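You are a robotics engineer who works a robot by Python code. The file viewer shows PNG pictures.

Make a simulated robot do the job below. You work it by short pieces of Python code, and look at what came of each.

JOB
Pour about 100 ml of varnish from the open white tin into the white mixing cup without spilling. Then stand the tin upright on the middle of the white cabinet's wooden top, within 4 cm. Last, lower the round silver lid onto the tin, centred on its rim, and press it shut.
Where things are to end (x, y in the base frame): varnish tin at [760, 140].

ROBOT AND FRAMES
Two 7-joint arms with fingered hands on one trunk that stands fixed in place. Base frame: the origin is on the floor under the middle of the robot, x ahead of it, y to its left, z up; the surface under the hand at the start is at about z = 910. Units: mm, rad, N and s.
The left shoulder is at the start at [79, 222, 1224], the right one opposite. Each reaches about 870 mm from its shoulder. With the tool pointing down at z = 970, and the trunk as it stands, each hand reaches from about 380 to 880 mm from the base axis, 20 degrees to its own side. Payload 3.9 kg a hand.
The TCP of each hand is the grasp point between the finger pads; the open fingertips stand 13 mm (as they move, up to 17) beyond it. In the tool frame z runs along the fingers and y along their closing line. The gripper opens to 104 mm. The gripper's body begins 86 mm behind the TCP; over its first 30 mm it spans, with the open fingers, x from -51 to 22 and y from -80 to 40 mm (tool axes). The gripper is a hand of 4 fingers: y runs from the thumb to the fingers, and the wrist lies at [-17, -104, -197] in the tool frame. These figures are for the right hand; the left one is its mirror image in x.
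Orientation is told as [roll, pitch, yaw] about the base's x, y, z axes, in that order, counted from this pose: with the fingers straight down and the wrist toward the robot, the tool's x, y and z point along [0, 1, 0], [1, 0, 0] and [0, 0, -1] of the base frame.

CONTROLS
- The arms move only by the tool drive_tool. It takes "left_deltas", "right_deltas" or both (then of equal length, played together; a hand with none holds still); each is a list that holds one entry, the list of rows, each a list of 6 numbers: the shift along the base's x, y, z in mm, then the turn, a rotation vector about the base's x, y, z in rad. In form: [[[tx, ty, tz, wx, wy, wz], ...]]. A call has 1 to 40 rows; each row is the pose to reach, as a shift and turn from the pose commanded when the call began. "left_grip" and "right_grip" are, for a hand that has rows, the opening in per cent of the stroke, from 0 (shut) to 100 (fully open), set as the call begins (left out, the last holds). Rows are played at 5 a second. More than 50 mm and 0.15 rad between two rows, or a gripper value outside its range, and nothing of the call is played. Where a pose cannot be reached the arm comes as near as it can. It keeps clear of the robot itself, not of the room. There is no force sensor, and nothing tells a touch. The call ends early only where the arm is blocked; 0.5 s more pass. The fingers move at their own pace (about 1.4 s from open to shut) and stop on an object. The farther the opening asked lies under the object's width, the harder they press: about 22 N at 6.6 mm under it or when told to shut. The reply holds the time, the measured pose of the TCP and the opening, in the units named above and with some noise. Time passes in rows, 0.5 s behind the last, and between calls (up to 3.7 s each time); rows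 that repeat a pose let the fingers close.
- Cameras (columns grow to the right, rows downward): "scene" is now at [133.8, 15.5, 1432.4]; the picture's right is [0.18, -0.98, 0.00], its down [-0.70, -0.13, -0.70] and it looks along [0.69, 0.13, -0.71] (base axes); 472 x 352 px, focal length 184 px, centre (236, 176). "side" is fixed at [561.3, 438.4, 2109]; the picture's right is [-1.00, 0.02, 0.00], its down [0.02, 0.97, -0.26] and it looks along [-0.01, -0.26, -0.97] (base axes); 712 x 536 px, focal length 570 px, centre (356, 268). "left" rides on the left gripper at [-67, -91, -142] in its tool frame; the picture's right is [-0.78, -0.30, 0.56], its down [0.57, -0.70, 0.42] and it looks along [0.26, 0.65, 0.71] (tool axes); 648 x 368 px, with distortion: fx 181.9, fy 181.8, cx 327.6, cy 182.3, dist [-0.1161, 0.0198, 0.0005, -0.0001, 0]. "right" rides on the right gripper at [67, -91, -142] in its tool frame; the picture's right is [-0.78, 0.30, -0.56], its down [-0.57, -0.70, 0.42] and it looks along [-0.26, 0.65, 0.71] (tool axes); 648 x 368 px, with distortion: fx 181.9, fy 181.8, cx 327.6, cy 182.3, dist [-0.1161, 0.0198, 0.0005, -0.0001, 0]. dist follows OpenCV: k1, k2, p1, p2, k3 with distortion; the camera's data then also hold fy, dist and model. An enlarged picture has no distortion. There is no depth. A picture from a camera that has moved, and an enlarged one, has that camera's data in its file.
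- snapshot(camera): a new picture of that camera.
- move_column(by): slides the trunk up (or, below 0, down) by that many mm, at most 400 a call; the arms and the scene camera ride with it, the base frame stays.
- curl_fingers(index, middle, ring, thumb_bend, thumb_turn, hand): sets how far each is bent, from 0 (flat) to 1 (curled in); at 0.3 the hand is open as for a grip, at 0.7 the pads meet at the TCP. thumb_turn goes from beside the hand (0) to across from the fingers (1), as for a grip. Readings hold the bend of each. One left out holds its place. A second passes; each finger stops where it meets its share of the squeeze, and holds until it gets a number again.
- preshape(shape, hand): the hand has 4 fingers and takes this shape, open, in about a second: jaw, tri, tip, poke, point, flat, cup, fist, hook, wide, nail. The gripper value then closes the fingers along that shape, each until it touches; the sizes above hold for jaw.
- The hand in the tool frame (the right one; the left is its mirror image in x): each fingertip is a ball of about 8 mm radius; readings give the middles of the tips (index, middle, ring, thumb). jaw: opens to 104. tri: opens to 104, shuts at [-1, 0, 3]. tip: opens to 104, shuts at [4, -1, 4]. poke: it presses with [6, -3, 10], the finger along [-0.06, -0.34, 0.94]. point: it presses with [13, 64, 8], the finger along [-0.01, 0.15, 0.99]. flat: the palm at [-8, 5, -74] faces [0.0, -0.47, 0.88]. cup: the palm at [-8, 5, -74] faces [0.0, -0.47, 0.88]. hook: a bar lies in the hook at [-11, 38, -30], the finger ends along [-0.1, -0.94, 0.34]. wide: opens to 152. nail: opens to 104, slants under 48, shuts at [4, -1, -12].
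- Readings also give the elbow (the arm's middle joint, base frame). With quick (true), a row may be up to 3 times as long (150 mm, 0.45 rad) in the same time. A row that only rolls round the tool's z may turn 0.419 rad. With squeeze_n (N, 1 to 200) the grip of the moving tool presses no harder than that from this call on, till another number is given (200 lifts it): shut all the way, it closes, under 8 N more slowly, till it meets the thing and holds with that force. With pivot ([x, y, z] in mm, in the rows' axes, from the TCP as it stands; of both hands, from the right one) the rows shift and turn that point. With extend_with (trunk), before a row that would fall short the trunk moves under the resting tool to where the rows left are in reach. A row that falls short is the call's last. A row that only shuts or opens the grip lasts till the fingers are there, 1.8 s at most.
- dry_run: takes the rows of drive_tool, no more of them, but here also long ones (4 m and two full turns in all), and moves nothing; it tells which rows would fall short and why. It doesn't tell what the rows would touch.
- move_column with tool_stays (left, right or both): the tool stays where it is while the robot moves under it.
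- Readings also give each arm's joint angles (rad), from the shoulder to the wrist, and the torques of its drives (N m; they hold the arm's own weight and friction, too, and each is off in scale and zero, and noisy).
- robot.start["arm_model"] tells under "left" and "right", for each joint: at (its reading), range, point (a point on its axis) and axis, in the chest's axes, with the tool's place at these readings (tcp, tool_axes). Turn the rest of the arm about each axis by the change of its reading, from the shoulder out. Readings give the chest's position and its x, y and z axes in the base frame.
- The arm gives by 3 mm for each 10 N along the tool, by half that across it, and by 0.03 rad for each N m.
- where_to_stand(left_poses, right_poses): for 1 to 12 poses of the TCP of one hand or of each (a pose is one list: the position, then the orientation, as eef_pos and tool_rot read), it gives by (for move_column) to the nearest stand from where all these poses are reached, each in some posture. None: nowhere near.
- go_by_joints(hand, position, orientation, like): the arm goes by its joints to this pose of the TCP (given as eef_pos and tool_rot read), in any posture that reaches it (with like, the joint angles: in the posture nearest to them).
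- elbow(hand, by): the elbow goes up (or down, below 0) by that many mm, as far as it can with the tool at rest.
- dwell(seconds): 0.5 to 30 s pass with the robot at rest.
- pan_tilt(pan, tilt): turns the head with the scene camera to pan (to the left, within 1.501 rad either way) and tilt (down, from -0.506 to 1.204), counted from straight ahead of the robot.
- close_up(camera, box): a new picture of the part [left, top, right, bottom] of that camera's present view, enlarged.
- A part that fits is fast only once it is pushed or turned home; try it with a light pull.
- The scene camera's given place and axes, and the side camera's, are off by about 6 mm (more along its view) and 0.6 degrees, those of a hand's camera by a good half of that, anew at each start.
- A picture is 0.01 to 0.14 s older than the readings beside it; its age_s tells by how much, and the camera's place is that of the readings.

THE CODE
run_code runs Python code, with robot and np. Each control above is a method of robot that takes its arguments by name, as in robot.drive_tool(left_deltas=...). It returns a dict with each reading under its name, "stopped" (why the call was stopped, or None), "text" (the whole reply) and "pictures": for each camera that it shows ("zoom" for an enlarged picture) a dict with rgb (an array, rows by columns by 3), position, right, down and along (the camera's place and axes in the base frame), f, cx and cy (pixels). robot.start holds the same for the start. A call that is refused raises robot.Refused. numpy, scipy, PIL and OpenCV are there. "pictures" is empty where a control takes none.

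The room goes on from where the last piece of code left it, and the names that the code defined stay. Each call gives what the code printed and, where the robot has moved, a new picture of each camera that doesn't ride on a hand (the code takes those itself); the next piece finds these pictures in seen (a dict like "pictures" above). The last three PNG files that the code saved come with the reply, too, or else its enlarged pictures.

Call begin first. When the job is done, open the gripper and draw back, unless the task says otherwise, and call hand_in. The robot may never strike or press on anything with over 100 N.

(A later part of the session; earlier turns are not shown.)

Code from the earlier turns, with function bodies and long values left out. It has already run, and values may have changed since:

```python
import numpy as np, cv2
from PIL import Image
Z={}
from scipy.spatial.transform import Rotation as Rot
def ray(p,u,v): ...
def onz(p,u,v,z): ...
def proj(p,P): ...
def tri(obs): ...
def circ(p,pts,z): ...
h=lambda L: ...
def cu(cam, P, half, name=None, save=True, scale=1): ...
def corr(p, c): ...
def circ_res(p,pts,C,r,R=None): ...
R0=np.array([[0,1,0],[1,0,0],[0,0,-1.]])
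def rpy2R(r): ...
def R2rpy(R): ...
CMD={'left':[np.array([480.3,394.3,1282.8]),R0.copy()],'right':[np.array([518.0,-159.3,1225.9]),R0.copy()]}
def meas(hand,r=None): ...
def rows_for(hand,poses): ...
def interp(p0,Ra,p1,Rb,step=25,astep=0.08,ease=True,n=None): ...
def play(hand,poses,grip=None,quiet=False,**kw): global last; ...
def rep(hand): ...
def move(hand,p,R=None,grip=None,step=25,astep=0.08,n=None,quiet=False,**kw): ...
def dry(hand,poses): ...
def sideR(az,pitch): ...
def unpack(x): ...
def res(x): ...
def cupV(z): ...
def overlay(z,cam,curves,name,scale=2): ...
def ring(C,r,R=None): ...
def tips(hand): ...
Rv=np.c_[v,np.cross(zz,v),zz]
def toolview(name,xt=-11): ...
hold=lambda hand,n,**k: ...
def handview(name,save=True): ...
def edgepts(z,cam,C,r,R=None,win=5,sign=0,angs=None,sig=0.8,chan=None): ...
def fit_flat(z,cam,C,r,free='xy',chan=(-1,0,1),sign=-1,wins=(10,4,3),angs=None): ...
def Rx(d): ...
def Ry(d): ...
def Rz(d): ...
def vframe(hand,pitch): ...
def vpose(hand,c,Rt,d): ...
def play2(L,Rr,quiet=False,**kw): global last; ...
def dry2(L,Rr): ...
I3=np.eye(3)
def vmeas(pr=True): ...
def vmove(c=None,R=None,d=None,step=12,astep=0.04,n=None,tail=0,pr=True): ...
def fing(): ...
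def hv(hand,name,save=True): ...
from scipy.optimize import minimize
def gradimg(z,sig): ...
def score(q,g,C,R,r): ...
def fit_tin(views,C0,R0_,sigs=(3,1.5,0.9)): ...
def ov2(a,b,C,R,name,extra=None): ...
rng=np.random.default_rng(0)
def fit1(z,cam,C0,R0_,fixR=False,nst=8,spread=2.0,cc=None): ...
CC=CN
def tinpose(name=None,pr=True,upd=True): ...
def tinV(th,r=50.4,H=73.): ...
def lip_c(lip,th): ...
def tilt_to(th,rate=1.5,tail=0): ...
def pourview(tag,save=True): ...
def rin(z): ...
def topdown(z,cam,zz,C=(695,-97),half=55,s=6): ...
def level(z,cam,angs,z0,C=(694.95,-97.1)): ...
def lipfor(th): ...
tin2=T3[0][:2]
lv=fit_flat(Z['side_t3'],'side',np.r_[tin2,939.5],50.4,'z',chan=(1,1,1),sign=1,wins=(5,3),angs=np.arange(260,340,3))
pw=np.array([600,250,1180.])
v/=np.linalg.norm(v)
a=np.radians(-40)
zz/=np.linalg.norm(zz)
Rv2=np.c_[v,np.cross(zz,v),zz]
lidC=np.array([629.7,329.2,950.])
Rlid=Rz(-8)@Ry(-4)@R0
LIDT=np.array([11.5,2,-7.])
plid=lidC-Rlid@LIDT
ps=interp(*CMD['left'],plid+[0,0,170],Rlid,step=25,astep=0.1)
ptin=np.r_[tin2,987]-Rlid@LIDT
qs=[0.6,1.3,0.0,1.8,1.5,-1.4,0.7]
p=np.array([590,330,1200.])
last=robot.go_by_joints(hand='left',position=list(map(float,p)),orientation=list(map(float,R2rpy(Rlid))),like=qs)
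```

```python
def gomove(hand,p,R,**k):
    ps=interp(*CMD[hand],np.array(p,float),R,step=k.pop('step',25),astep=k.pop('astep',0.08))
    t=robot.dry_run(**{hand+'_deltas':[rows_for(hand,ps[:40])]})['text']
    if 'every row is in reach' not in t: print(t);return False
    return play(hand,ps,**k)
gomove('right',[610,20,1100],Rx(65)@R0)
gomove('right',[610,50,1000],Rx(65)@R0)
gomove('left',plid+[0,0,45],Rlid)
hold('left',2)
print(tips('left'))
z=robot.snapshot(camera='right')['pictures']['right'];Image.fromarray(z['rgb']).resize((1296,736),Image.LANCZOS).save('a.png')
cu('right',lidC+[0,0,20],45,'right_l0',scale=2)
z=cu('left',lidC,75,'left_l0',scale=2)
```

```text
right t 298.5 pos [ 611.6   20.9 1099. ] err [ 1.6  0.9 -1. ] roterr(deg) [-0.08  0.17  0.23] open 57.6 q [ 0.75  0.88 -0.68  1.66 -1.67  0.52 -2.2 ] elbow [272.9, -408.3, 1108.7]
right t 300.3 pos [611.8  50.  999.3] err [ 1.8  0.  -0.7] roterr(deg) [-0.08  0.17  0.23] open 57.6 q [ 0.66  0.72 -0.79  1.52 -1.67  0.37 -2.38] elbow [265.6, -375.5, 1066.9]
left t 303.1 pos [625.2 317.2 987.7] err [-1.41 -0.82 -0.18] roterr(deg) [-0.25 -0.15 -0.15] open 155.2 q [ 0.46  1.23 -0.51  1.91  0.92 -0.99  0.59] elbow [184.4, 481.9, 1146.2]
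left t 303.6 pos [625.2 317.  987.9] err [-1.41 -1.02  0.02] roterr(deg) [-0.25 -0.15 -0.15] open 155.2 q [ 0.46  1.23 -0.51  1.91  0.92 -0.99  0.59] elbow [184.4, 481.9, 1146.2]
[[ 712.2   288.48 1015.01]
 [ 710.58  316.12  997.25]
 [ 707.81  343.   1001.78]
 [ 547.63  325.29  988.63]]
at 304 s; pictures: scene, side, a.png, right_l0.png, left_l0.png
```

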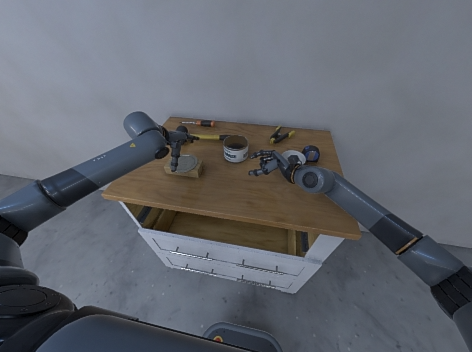

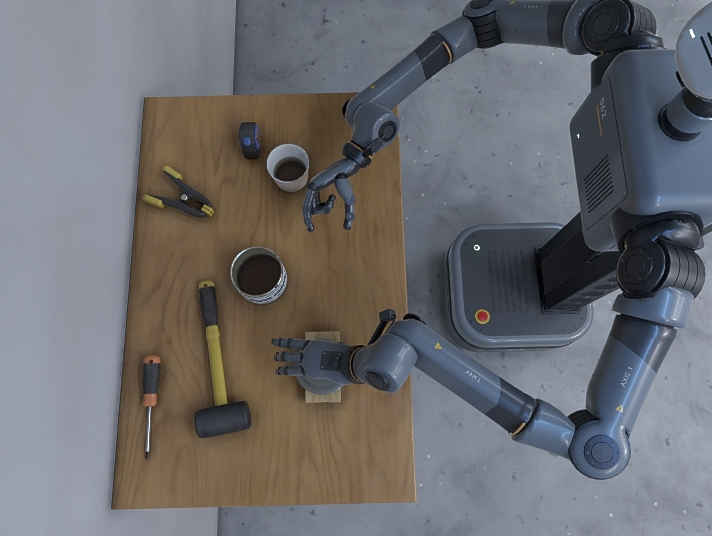

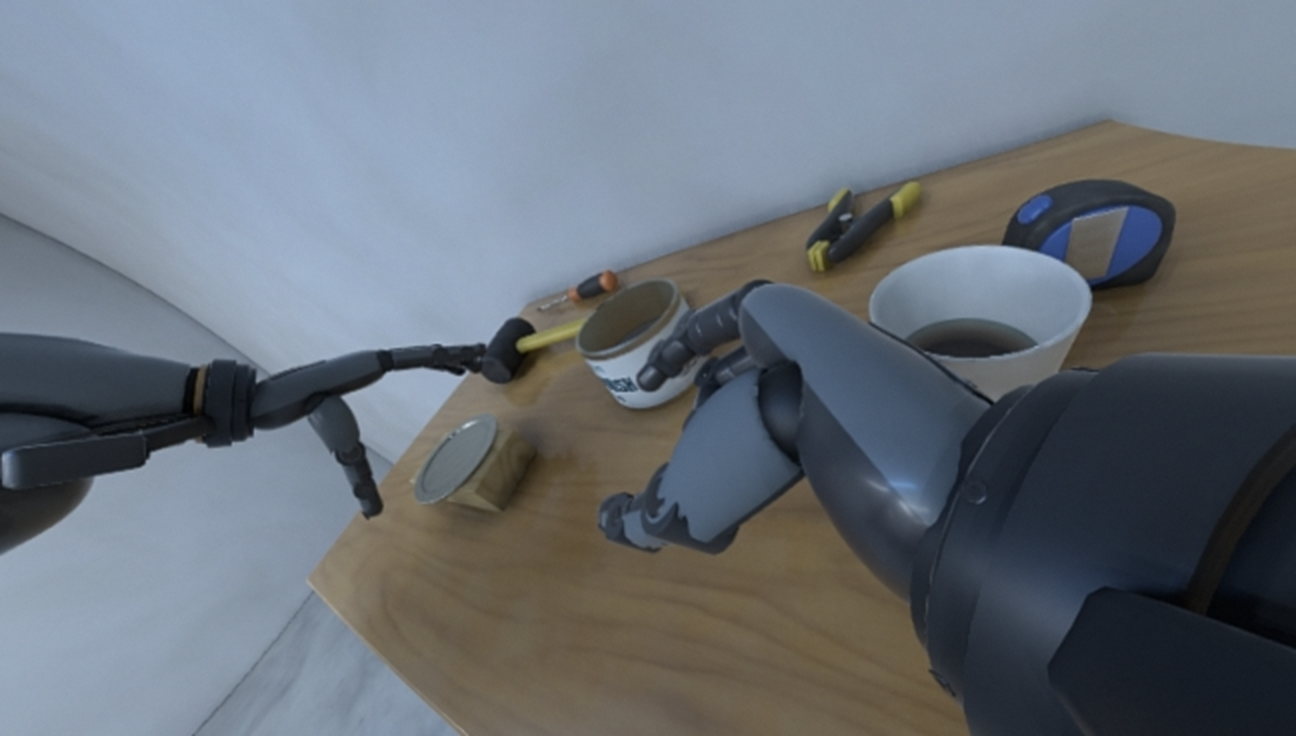

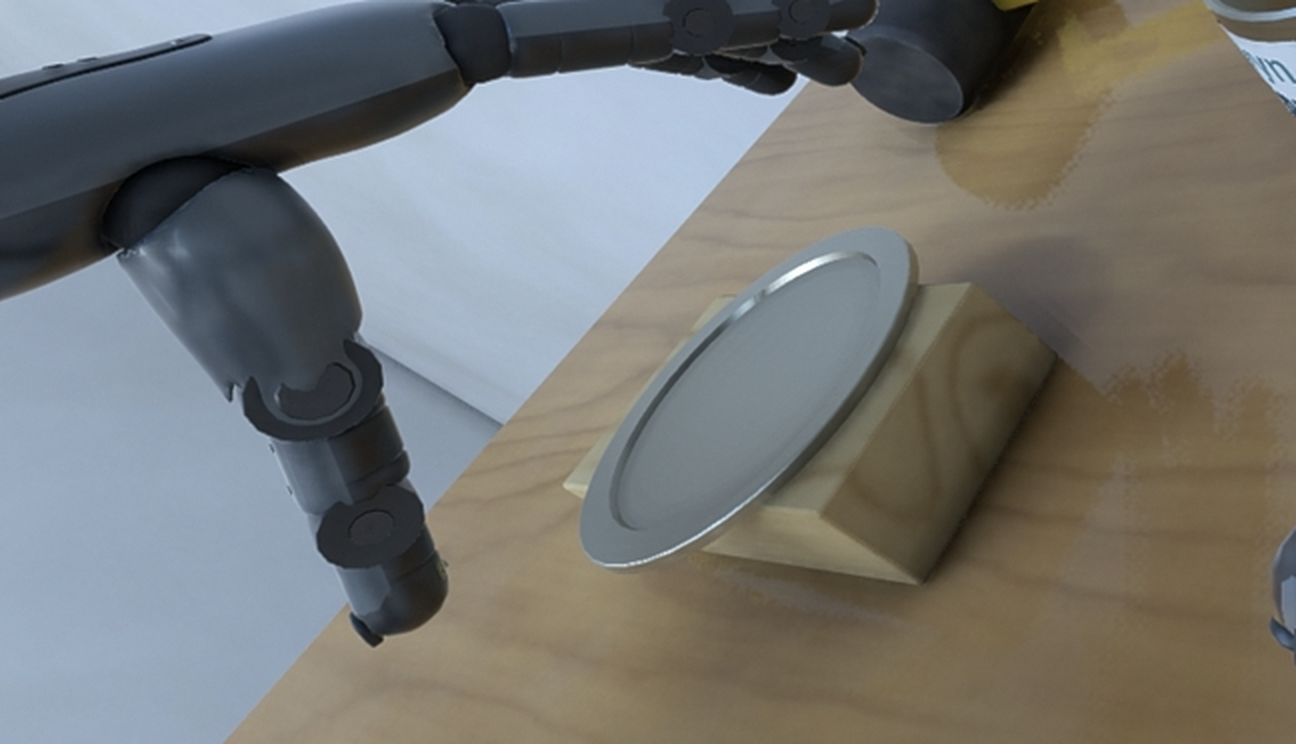

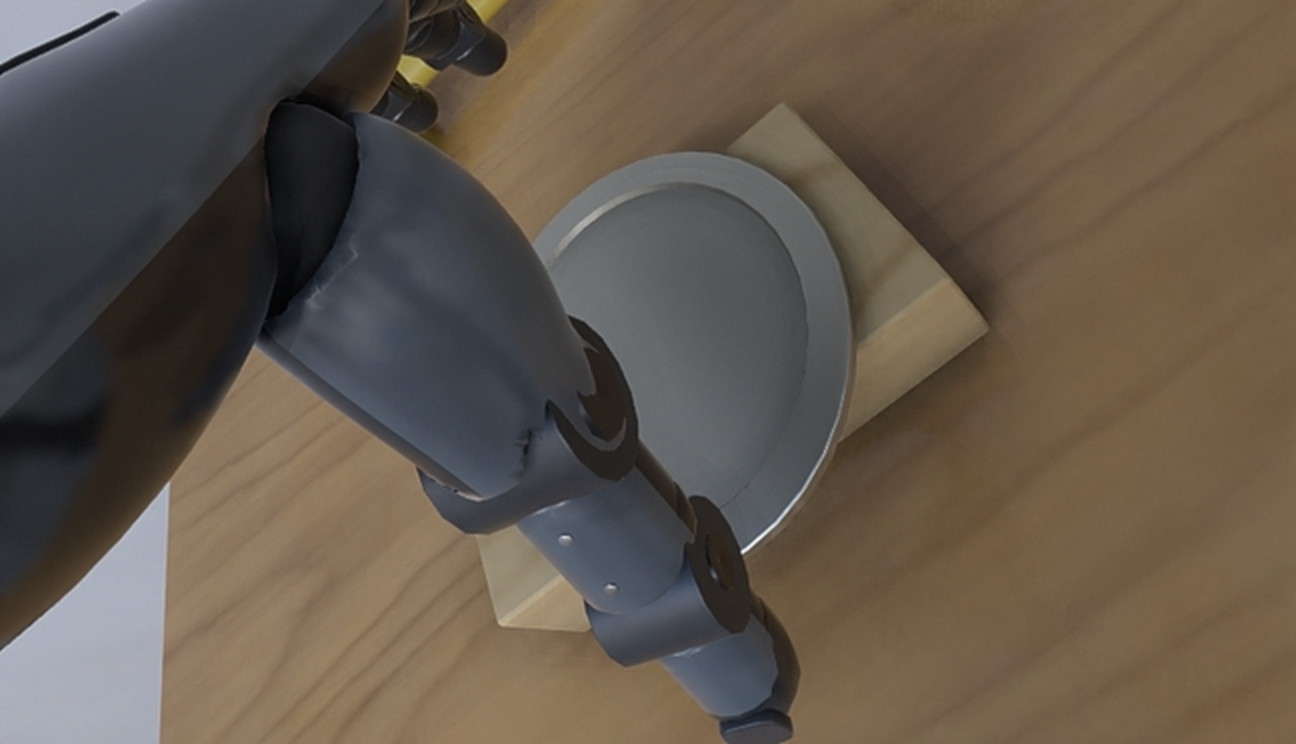

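```python
def look(cam,P,halfmm,name=None,size=(1000,600),gamma=0.8):
    p=robot.snapshot(camera=cam)['pictures'][cam];q0=corr(p,CC[cam]);o=q0['position'];P=np.array(P,float)
    al=P-o;D=np.linalg.norm(al);al/=D;rt=np.cross(al,[0,0,1.]);rt/=np.linalg.norm(rt);dn=np.cross(al,rt)
    W,H=size;f=W/2*D/halfmm
    cs=np.array([P+rt*a*halfmm+dn*b*halfmm*H/W for a in(-1,0,1) for b in(-1,0,1)])
    uv=proj(q0,cs);h_,w_=p['rgb'].shape[:2]
    box=[int(max(0,uv[:,0].min())),int(max(0,uv[:,1].min())),int(min(w_,uv[:,0].max()+1)),int(min(h_,uv[:,1].max()+1))]
    z=robot.close_up(camera=cam,box=box)['pictures']['zoom'];q=corr(z,CC[cam])
    U,V=np.meshgrid(np.arange(W)+.5-W/2,np.arange(H)+.5-H/2)
    X=o+al*D+np.outer(U.ravel(),rt)*D/f+np.outer(V.ravel(),dn)*D/f
    m=(proj(q,X)-.5).astype(np.float32)
    im=cv2.remap(z['rgb'],m[:,0].reshape(H,W),m[:,1].reshape(H,W),cv2.INTER_CUBIC)
    im=np.clip(255*(im/255.)**gamma,0,255).astype(np.uint8)
    if name:Image.fromarray(im).save(name)
    return dict(rgb=im,position=o,right=rt,down=dn,along=al,f=f,cx=W/2,cy=H/2,raw=z)
CC['none']=np.zeros(6)
move('left',plid+[1,1,0],Rlid,step=10);hold('left',2)
last=robot.curl_fingers(middle=0.225,ring=0.25,thumb_bend=0.21,hand='left');print(last['left_fingertips'],last['left_bend'])
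T=tips('left');print(T,np.linalg.norm(T[:,:2]-lidC[:2],axis=1))
v=look('right',lidC+[0,0,5],95,'a.png')
v=look('scene',lidC+[0,0,5],95,'b.png')
```

```text
left t 305.5 pos [628.1 317.5 941.9] err [ 0.49 -1.52 -0.98] roterr(deg) [-0.25 -0.15 -0.04] open 155.3 q [ 0.42  1.17 -0.56  1.86  0.83 -0.92  0.59] elbow [180.2, 473.4, 1127.1]
left t 306.0 pos [628.3 317.6 941.6] err [ 0.69 -1.42 -1.28] roterr(deg) [-0.25 -0.15 -0.15] open 155.3 q [ 0.42  1.17 -0.56  1.86  0.83 -0.92  0.59] elbow [180.2, 473.4, 1127.1]
[[-16.0, 91.9, -20.4], [10.9, 73.4, 1.5], [35.1, 66.9, -2.8], [-1.0, -68.5, -2.1]] [0.02, 0.22, 0.25, 0.23, 0.96]
[[715.3  288.98 968.81]
 [702.42 317.91 945.51]
 [699.13 342.84 949.23]
 [560.38 326.21 938.8 ]] [94.58 73.59 70.75 69.39]
at 307 s; pictures: scene, side, a.png, b.png
```

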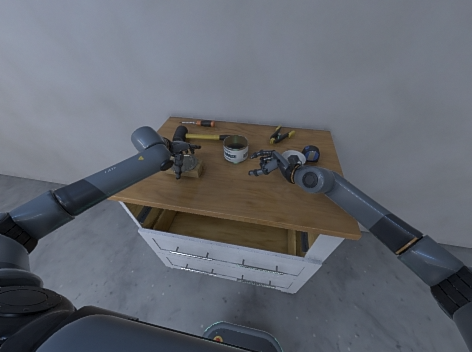

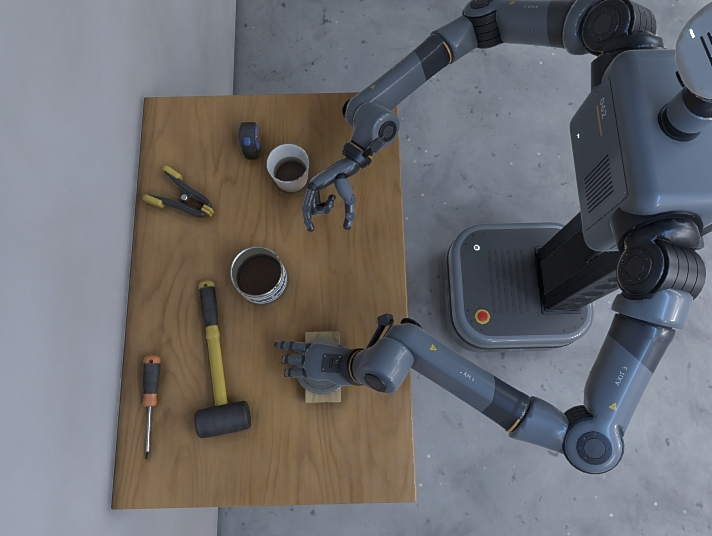

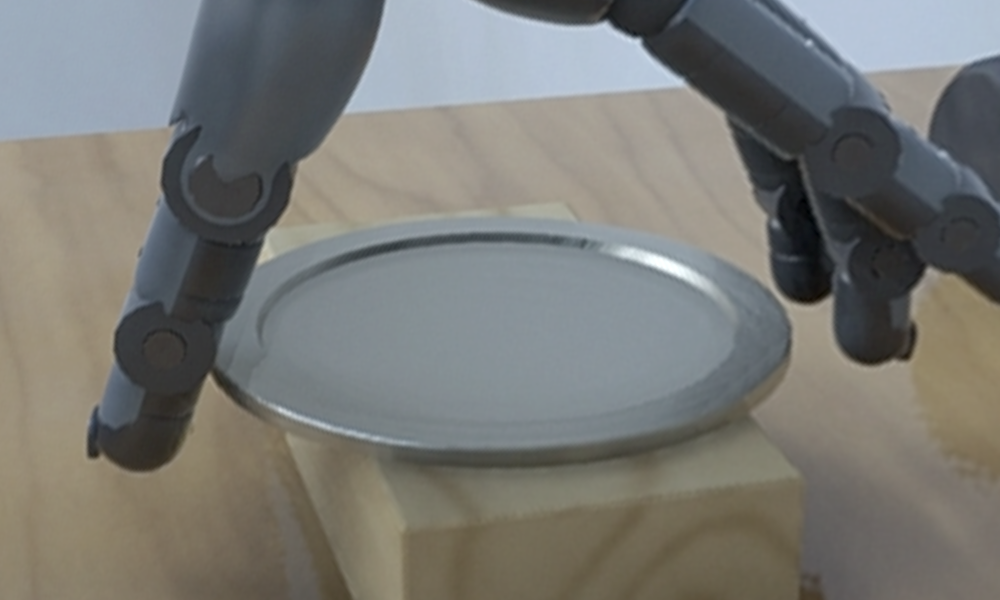

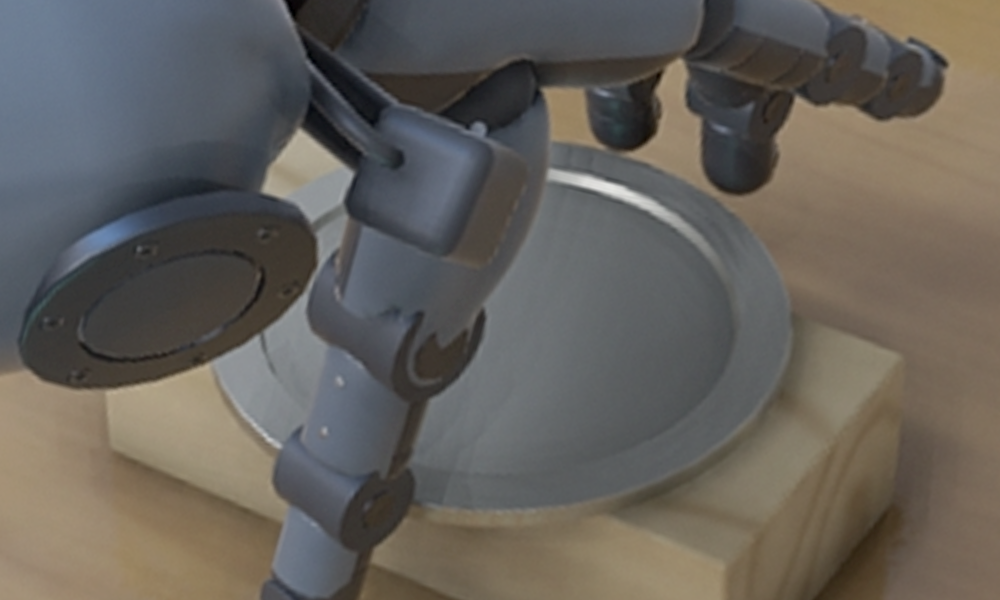

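```python
hold('left',1,squeeze_n=8)
def lf():
    T=tips('left');print(last['left_fingertips'][1:],last['left_bend'],'r',np.linalg.norm(T[1:,:2]-lidC[:2],axis=1),'z',T[1:,2])
last=robot.curl_fingers(middle=0.27,ring=0.285,thumb_bend=0.245,hand='left');lf()
v=look('right',lidC+[0,0,5],95,'a.png')
last=robot.curl_fingers(middle=0.325,ring=0.34,thumb_bend=0.31,hand='left');lf()
last=robot.dwell(seconds=1.5);lf()
v=look('right',lidC+[0,0,5],95,'b.png')
def lidhv(name,save=False):
    z=robot.close_up(camera='left',box=[250,130,450,290])['pictures']['zoom'];z['tool']=meas('left');Z[name]=z
    if save:Image.fromarray(z['rgb']).resize((z['rgb'].shape[1]*2,z['rgb'].shape[0]*2),Image.LANCZOS).save(name+'.png')
    return z
l0=lidhv('left_lg0',True)
```

```text
left t 307.6 pos [628.3 317.6 941.7] err [ 0.69 -1.42 -1.18] roterr(deg) [-0.25 -0.15 -0.15] open 146.3 q [ 0.42  1.17 -0.56  1.86  0.83 -0.92  0.59] elbow [180.2, 473.4, 1127.1]
[[10.4, 65.1, 3.7], [34.3, 63.5, 0.1], [-0.1, -64.3, 0.0]] [0.01, 0.27, 0.28, 0.27, 0.97] r [65.47 67.51 64.95] z [942.72 946.09 937.01]
[[11.4, 62.1, 3.8], [35.3, 59.9, 0.5], [0.6, -61.3, 0.3]] [0.01, 0.28, 0.3, 0.07, 0.98] r [62.43 64.52 61.88] z [942.29 945.33 936.83]
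[[11.4, 62.1, 3.8], [35.3, 59.9, 0.5], [0.6, -61.3, 0.3]] [0.01, 0.29, 0.3, 0.08, 0.98] r [62.47 64.52 61.86] z [942.39 945.43 936.93]
at 311 s; pictures: scene, side, a.png, b.png, left_lg0.png
```

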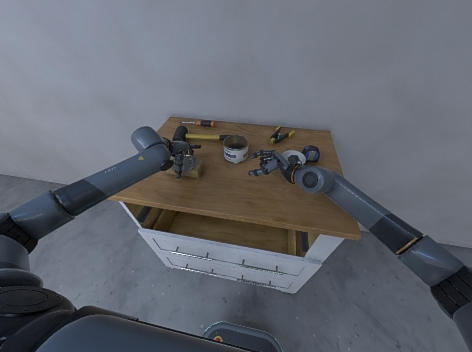

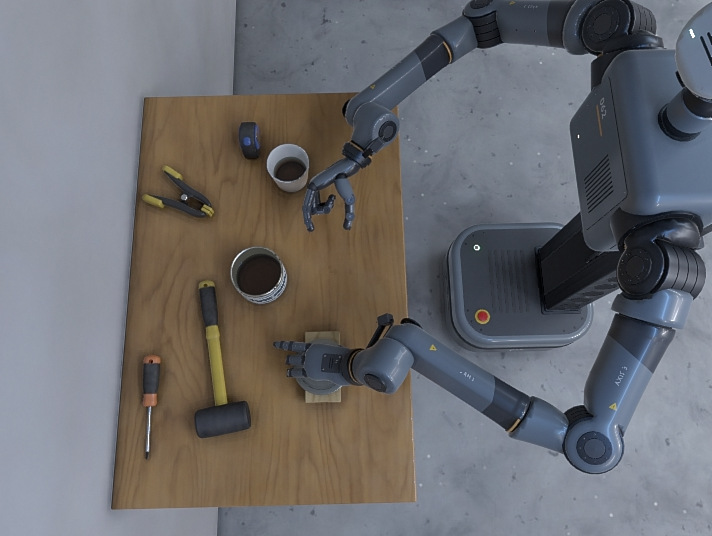

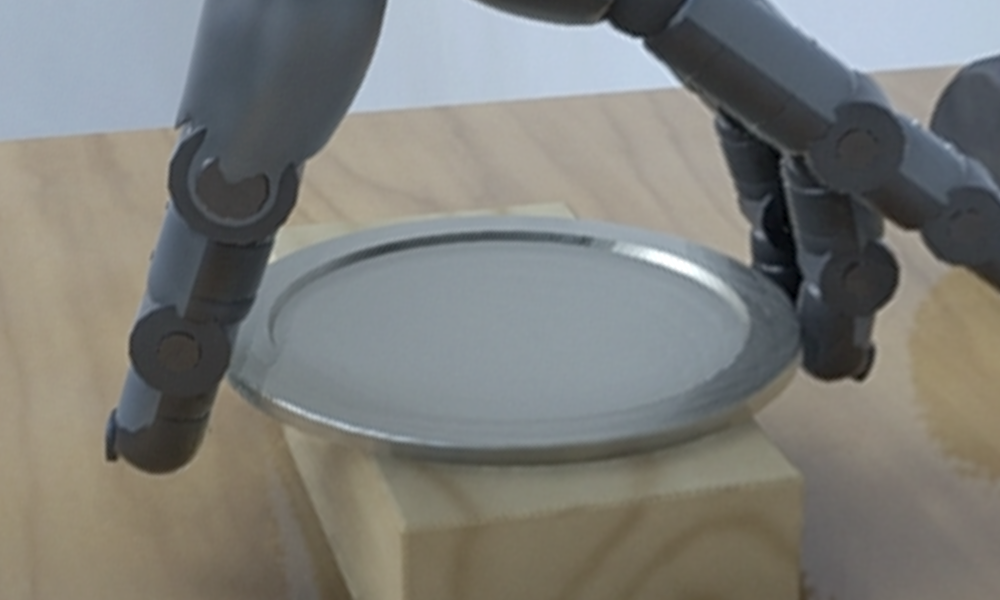

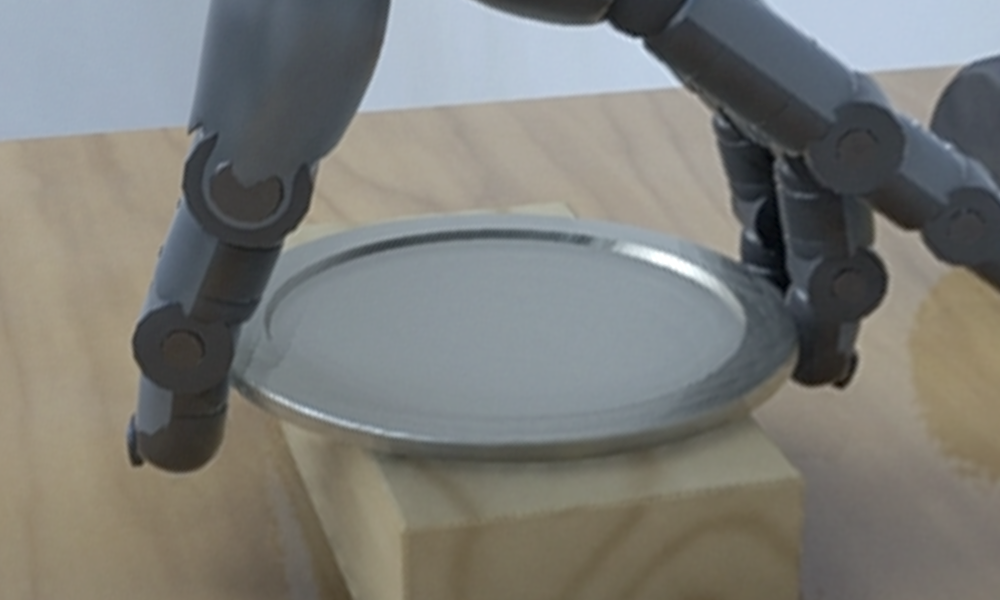

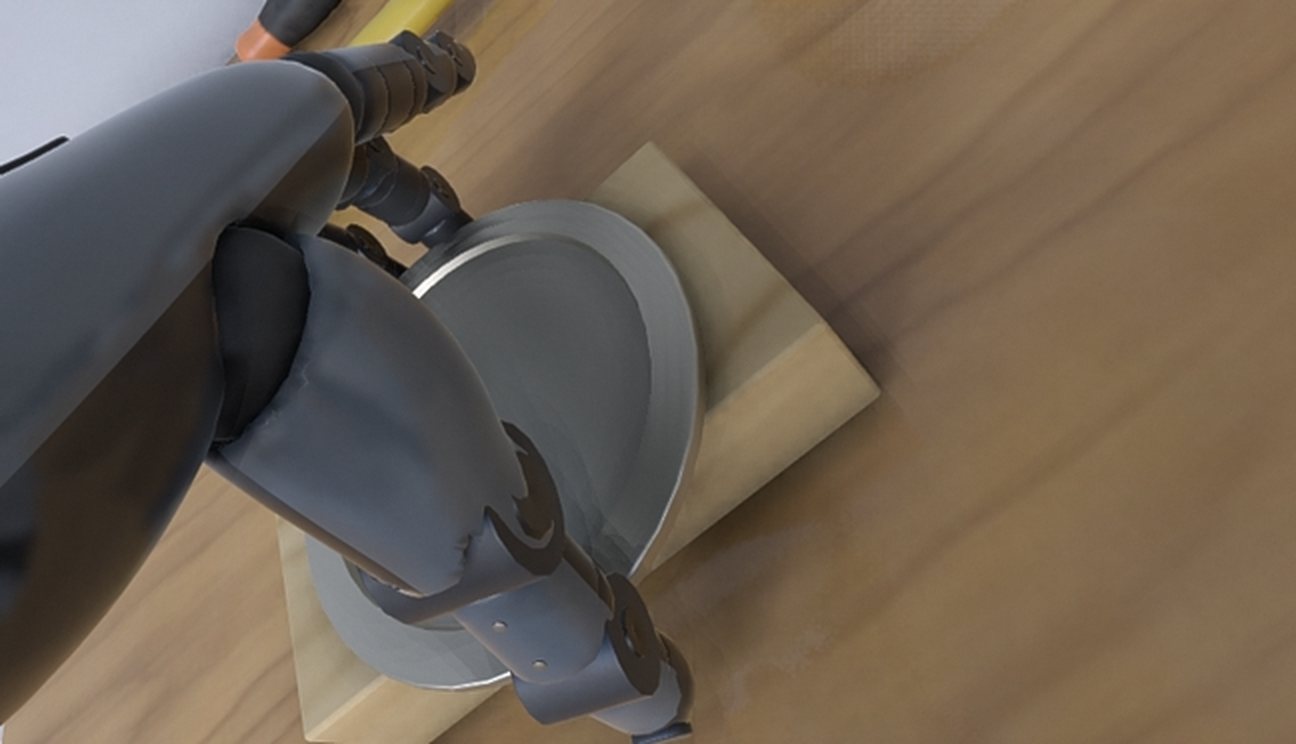

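```python
move('left',CMD['left'][0]+[0,0,8],n=6);hold('left',3);lf()
last=robot.dwell(seconds=4);lf()
v=look('right',lidC+[0,0,5],95,'b.png')
l1=lidhv('left_lg1',True)
```

```text
left t 312.9 pos [628.1 318.4 951.6] err [ 0.49 -0.62  0.72] roterr(deg) [-0.25 -0.15 -0.15] open 142.1 q [ 0.43  1.18 -0.55  1.87  0.85 -0.93  0.58] elbow [185.7, 473.0, 1129.3]
left t 313.6 pos [628.1 318.4 951.6] err [ 0.49 -0.62  0.72] roterr(deg) [-0.25 -0.15 -0.15] open 142.1 q [ 0.43  1.18 -0.55  1.87  0.85 -0.93  0.58] elbow [185.7, 473.0, 1129.3]
[[11.4, 62.1, 3.8], [35.3, 59.9, 0.5], [0.6, -61.3, 0.3]] [0.01, 0.29, 0.3, 0.08, 0.98] r [62.16 64.52 62.03] z [952.29 955.33 946.83]
[[11.4, 62.1, 3.8], [35.3, 59.9, 0.5], [0.6, -61.3, 0.3]] [0.01, 0.29, 0.3, 0.08, 0.98] r [62.16 64.52 62.03] z [952.19 955.23 946.73]
at 318 s; pictures: scene, side, b.png, left_lg1.png
```

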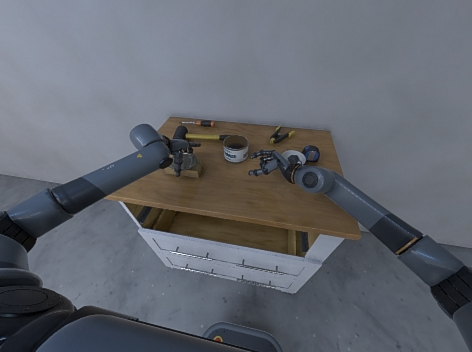

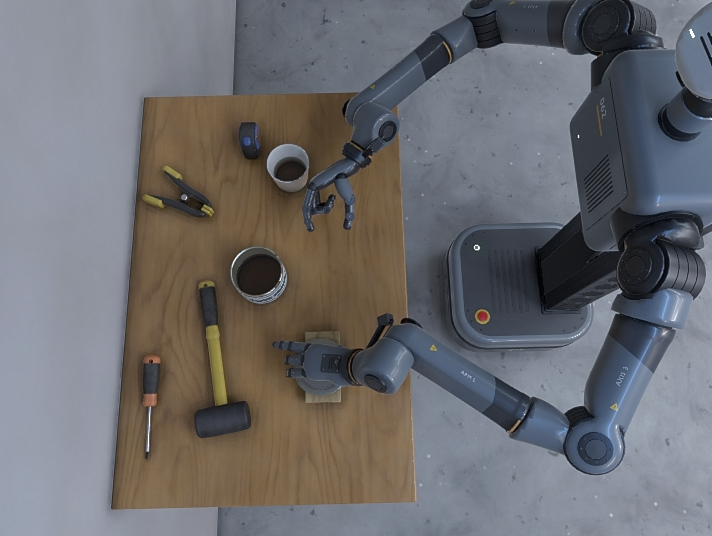

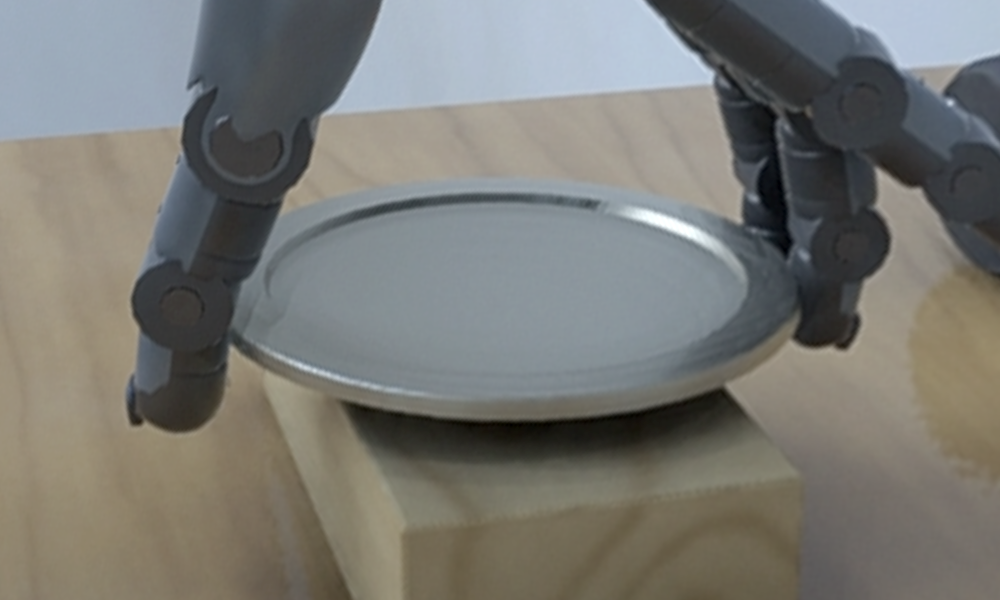

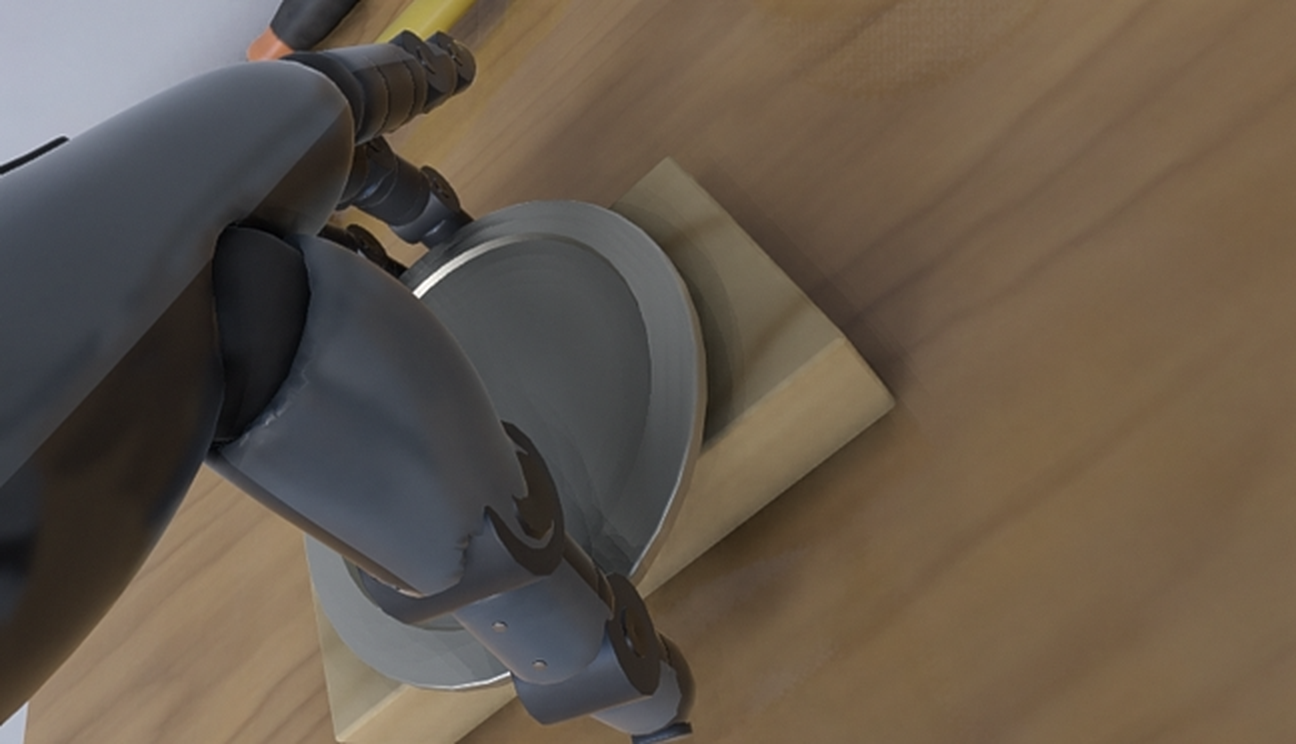

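```python
def fitc(views,C0,R0_,circles,fixR=False,fixz=False,nst=6,spread=1.5):
    qs=[corr(z,CC[c]) for z,c in views];g1=[gradimg(z,0.9) for z,c in views];g2=[gradimg(z,1.8) for z,c in views]
    idx=[0,1]+([] if fixz else [2])+([] if fixR else [3,4]);n=len(idx)
    def pose(x):
        v=np.zeros(5);v[idx]=x;return np.array(C0,float)+R0_@v[:3],R0_@Rot.from_rotvec([v[3]/50,v[4]/50,0]).as_matrix()
    def f(x,gs):
        C,R=pose(x);return -sum(score(q,g,C+R[:,2]*dz,R,r) for q,g in zip(qs,gs) for r,dz in circles)
    best=None
    for k in range(nst):
        x=rng.normal(size=n)*spread*(k>0)*np.array([1,1,1,.5,.5])[idx]
        for gg,s in [(g2,1.0),(g1,0.4)]:
            r=minimize(f,x,args=(gg,),method='Nelder-Mead',options=dict(initial_simplex=np.vstack([x,x+np.eye(n)*s]),xatol=0.03,fatol=1e-3));x=r.x
        if best is None or r.fun<best.fun:best=r
    C,R=pose(best.x);return C,R,-best.fun
# inner ring radius from the first overhead picture
print(circ(corr(Z['side_lid'],CC['side']),[(342,150),(219,275),(465,274),(342,399)],952))
LIDC=[(55.8,0),(46.0,0)];TINC=[(52.9,-1),(49.9,-.5)]
p,R=meas('left');Cg=np.array([630.5,329.7,962.])
zs=cu('side',Cg,48,save=False)
for nm,vs,kw in [('left',[(l1,'left')],{}),('left flat',[(l1,'left')],dict(fixR=True)),('side',[(zs,'side')],dict(fixR=True,fixz=True)),('right',[(v['raw'],'right')],{})]:
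    C,Rr,s=fitc(vs,Cg,I3,LIDC,**kw);print(nm,C,np.degrees(Rr[:2,2]),round(s,2),'in tool',R.T@(C-p))
    if nm=='left': Cl,Rl_=C,Rr
    if nm=='side': Cs=C
overlay(l1,'left',[(ring(Cl,55.8,Rl_),(255,0,0)),(ring(Cl,46,Rl_),(0,255,0))],'a.png')
overlay(zs,'side',[(ring(Cs,55.8),(255,0,0)),(ring(Cs,46),(0,255,0))],'b.png',1)
LID_side=R.T@(Cs-p);LID_left=R.T@(Cl-p)
gomove('right',[590,-10,1015],Rx(65)@R0)
move('left',CMD['left'][0]+[0,0,75],step=10)
pt=np.r_[tin2,989]-Rlid@LID_side
move('left',pt+[0,0,45],step=12);hold('left',2);lf()
```

```text
(array([629.72, 329.05,  45.73]), np.float64(0.036740780883462776))
left [631.6  334.48 959.58] [ 0.25 -0.48] 6.53 in tool [16.38  1.78 -8.03]
left flat [631.68 334.59 959.3 ] [0. 0.] 6.46 in tool [16.5   1.82 -7.75]
side [631.77 331.25 962.  ] [0. 0.] 5.55 in tool [ 13.2    2.58 -10.39]
right [629.91 325.76 959.71] [-0.18 -2.19] 7.92 in tool [ 7.51  1.35 -8.16]
right t 318.8 pos [ 589.9  -10.2 1013.3] err [-0.1 -0.2 -1.7] roterr(deg) [-0.2   0.06  0.23] open 57.6 q [ 0.53  0.87 -0.69  1.65 -1.51  0.4  -2.51] elbow [225.8, -418.4, 1069.7]
left t 321.7 pos [ 627.8  319.3 1026.1] err [0.19 0.28 0.22] roterr(deg) [-0.25 -0.15 -0.15] open 142.1 q [ 0.51  1.26 -0.48  1.93  0.99 -1.04  0.57] elbow [189.6, 480.5, 1162.5]
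left t 327.8 pos [ 755.1  126.6 1023.6] err [0.65 0.86 0.15] roterr(deg) [-0.25 -0.15 -0.15] open 142.1 q [ 1.04  0.64 -0.82  1.35  0.73 -1.15  0.68] elbow [340.3, 328.7, 1141.1]
left t 328.3 pos [ 755.   126.5 1023.5] err [0.55 0.76 0.05] roterr(deg) [-0.25 -0.15 -0.15] open 142.1 q [ 1.04  0.64 -0.82  1.36  0.73 -1.15  0.68] elbow [340.3, 328.7, 1141.1]
[[11.4, 62.1, 3.8], [35.3, 59.9, 0.5], [0.6, -61.3, 0.3]] [0.01, 0.29, 0.3, 0.08, 0.98] r [275.   258.76 204.05] z [1024.19 1027.23 1018.73]
at 328 s; pictures: scene, side, a.png, b.png
```

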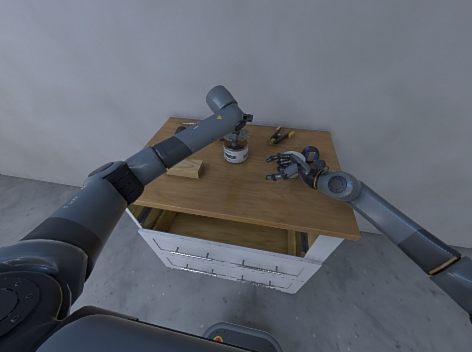

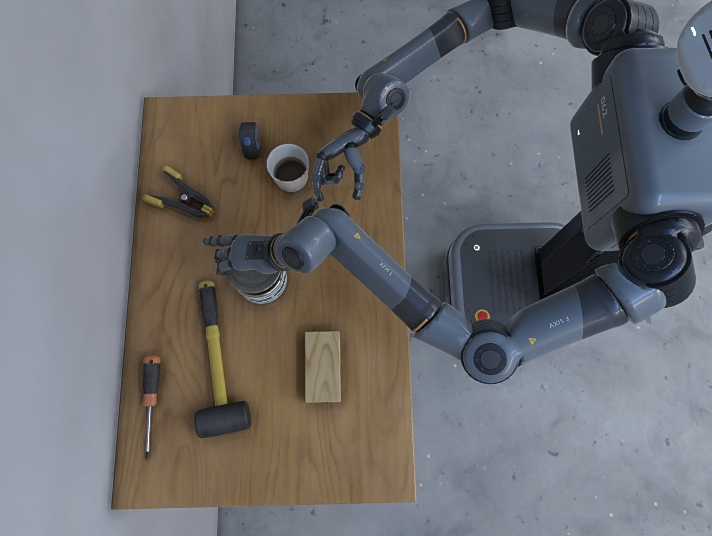

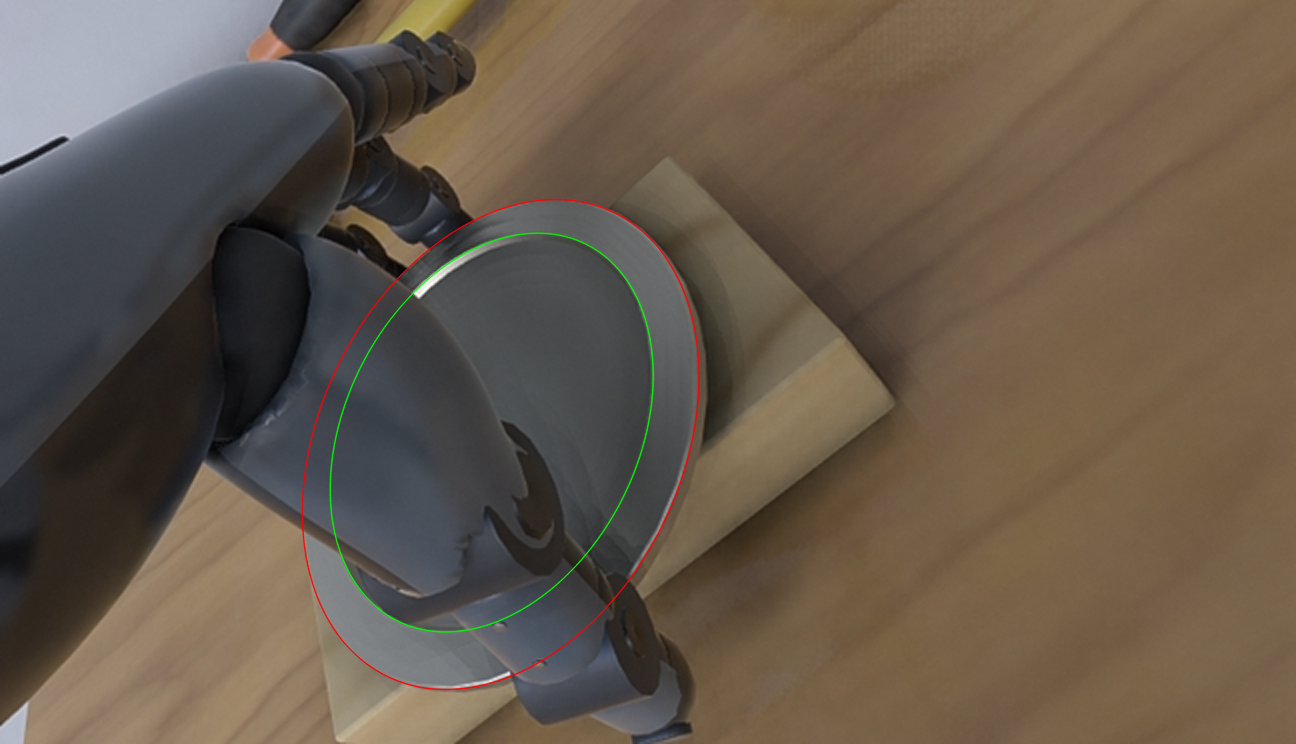

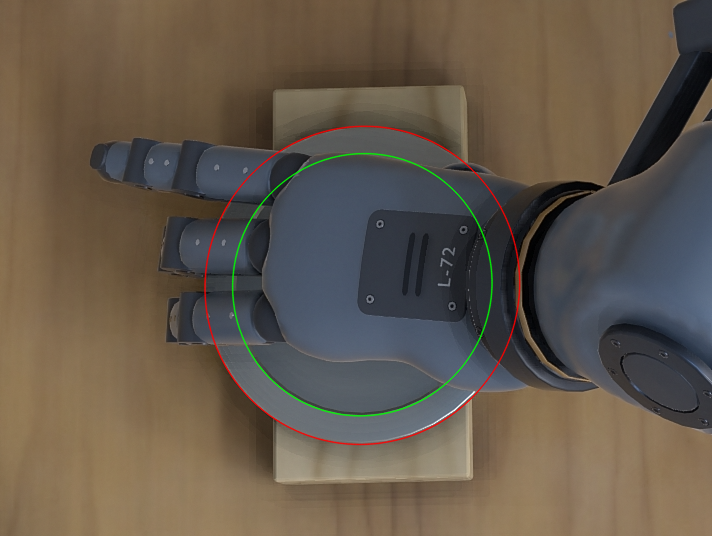

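```python
def align(tag,cams_=('left','right','scene')):
    p,R=meas('left');Cg=p+R@LID_side;out={}
    for c in cams_:
        if c=='left': z=lidhv('left_'+tag)
        elif c=='side': z=cu('side',np.r_[tin2,980],48,save=False)
        else:
            v=look(c,np.r_[tin2,(Cg[2]+950)/2],100,size=(900,620));z=v['raw']
        Cl,Rl,s1=fitc([(z,c)],p+R@(LID_left if c=='left' else LID_side),I3,LIDC,fixR=True,fixz=c!='left',spread=2.5,nst=8)
        Ct,Rt,s2=fitc([(z,c)],np.r_[tin2,985-(Cg[2]-Cl[2])],I3,TINC+[(52.6,-74.5)],fixR=True,fixz=True,spread=2.5,nst=8)
        print(c,'lid',Cl,'tin',Ct,'lid-tin',Cl-Ct,'%.1f %.1f'%(s1,s2));out[c]=Cl-Ct
        cur=[(ring(Cl,55.8),(255,0,0)),(ring(Ct-[0,0,1],52.9),(0,255,0)),(ring(Ct-[0,0,74.5],52.6),(0,255,0))]
        if c in('left','side'): overlay(z,c,cur,c+'.png',2 if c=='left' else 1)
        else: overlay(v,'none',cur,c+'.png',1)
    return out
o=align('al0')
```

```text
left lid [ 758.38  140.87 1032.97] tin [760.72 141.45 983.97] lid-tin [-2.33 -0.58 49.  ] 6.5 8.1
right lid [ 752.54  135.52 1034.  ] tin [759.45 140.63 985.  ] lid-tin [-6.91 -5.11 49.  ] 7.7 11.0
scene lid [ 754.33  138.47 1034.  ] tin [758.35 139.12 985.  ] lid-tin [-4.02 -0.65 49.  ] 4.0 9.0
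at 328 s; pictures: left.png, right.png, scene.png
```

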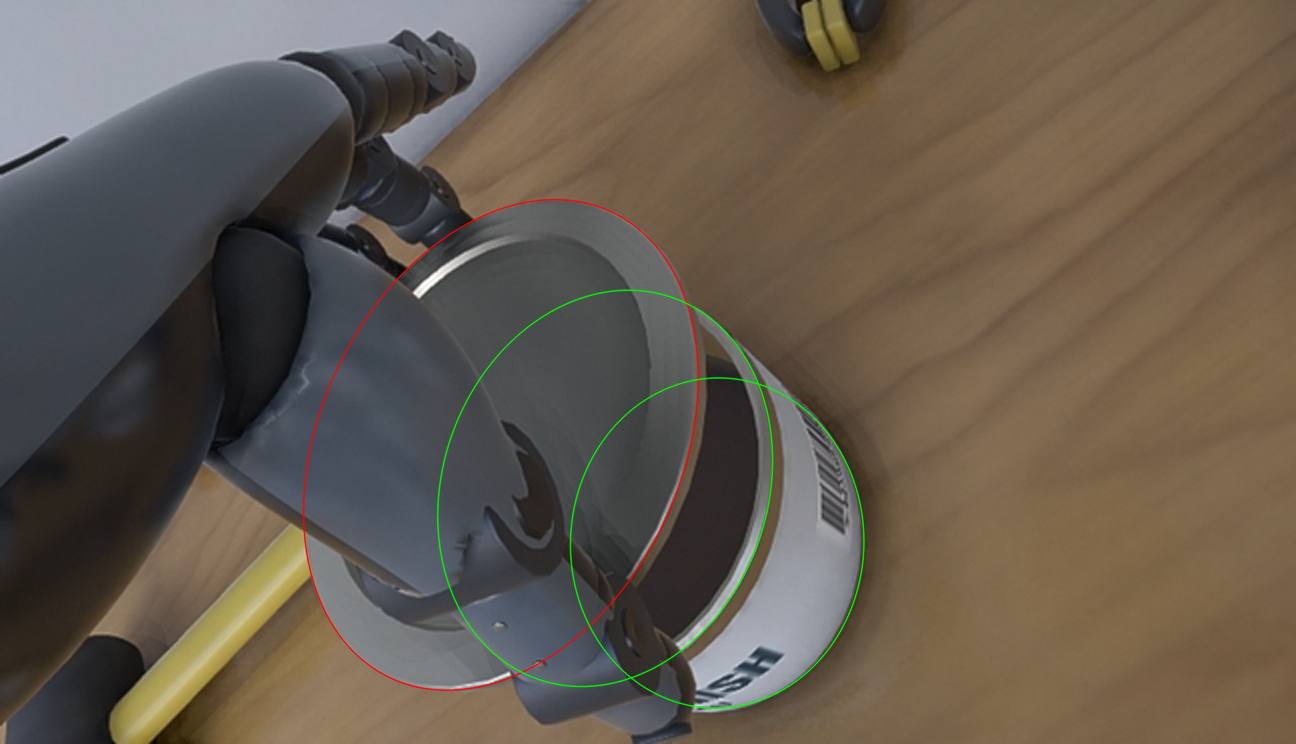

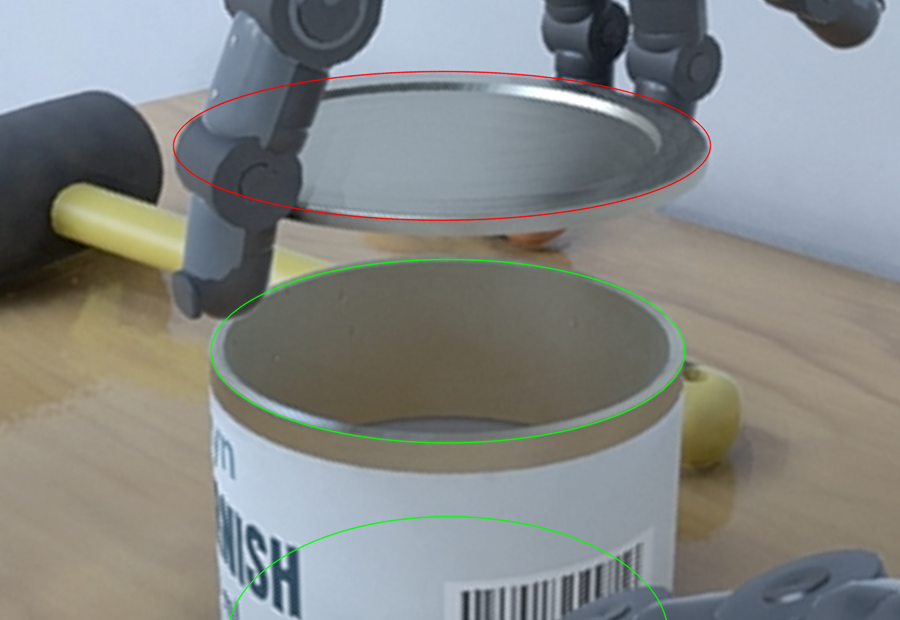

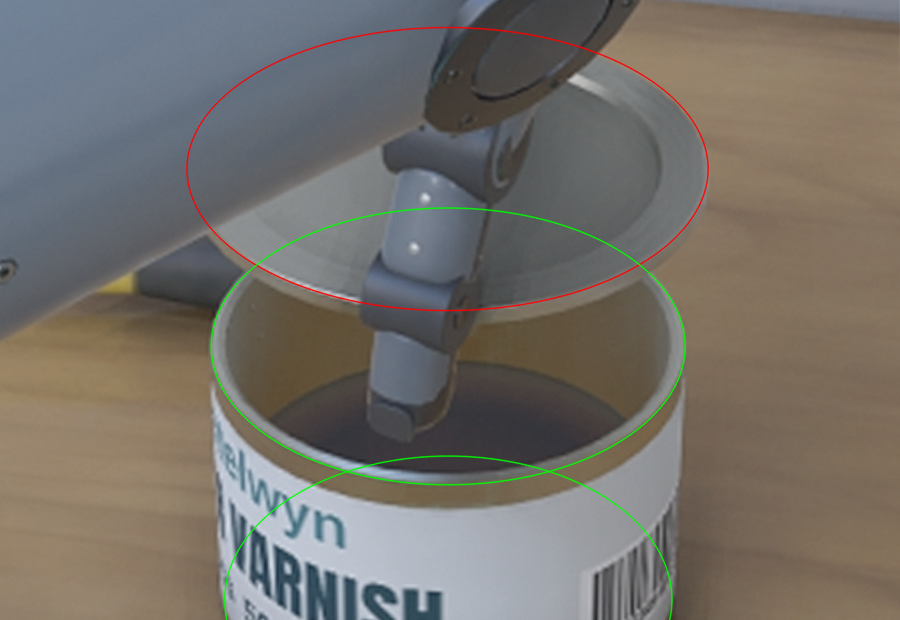

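```python
LID_side=LID_side+Rlid.T@np.array([0,0,-2.])
move('left',CMD['left'][0]+[2.4,0.5,-19],step=5);hold('left',2)
o=align('al1')
def lat(o):
    A=[];b=[]
    for c,P in [('right',meas('right')[0]+meas('right')[1]@[67,-91,-142]),('scene',np.array([134,15.]))]:
        d=tin2-P[:2];d/=np.linalg.norm(d);n=np.array([d[1],-d[0]]);A.append(n);b.append(n@o[c][:2])
    return np.linalg.solve(A,b)
print('by side silhouettes',lat(o))
```

```text
left t 329.9 pos [ 757.3  127.  1004.4] err [ 0.45  0.76 -0.05] roterr(deg) [-0.25 -0.15 -0.04] open 142.1 q [ 1.03  0.64 -0.85  1.33  0.72 -1.1   0.69] elbow [337.0, 330.5, 1138.7]
left t 330.4 pos [ 757.3  126.8 1004.6] err [0.45 0.56 0.15] roterr(deg) [-0.25 -0.15 -0.15] open 142.1 q [ 1.03  0.64 -0.85  1.33  0.72 -1.1   0.69] elbow [337.0, 330.5, 1138.7]
left lid [ 760.33  141.14 1013.65] tin [760.03 141.01 985.55] lid-tin [ 0.3   0.13 28.1 ] 6.6 7.2
right lid [ 758.6   139.85 1013.1 ] tin [759.51 140.33 985.  ] lid-tin [-0.91 -0.48 28.1 ] 6.9 7.2
scene lid [ 758.71  139.13 1013.1 ] tin [758.4  139.17 985.  ] lid-tin [ 0.31 -0.03 28.1 ] 3.9 7.7
by side silhouettes [-0.65 -0.22]
at 330 s; pictures: scene, side, left.png, right.png, scene.png
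```

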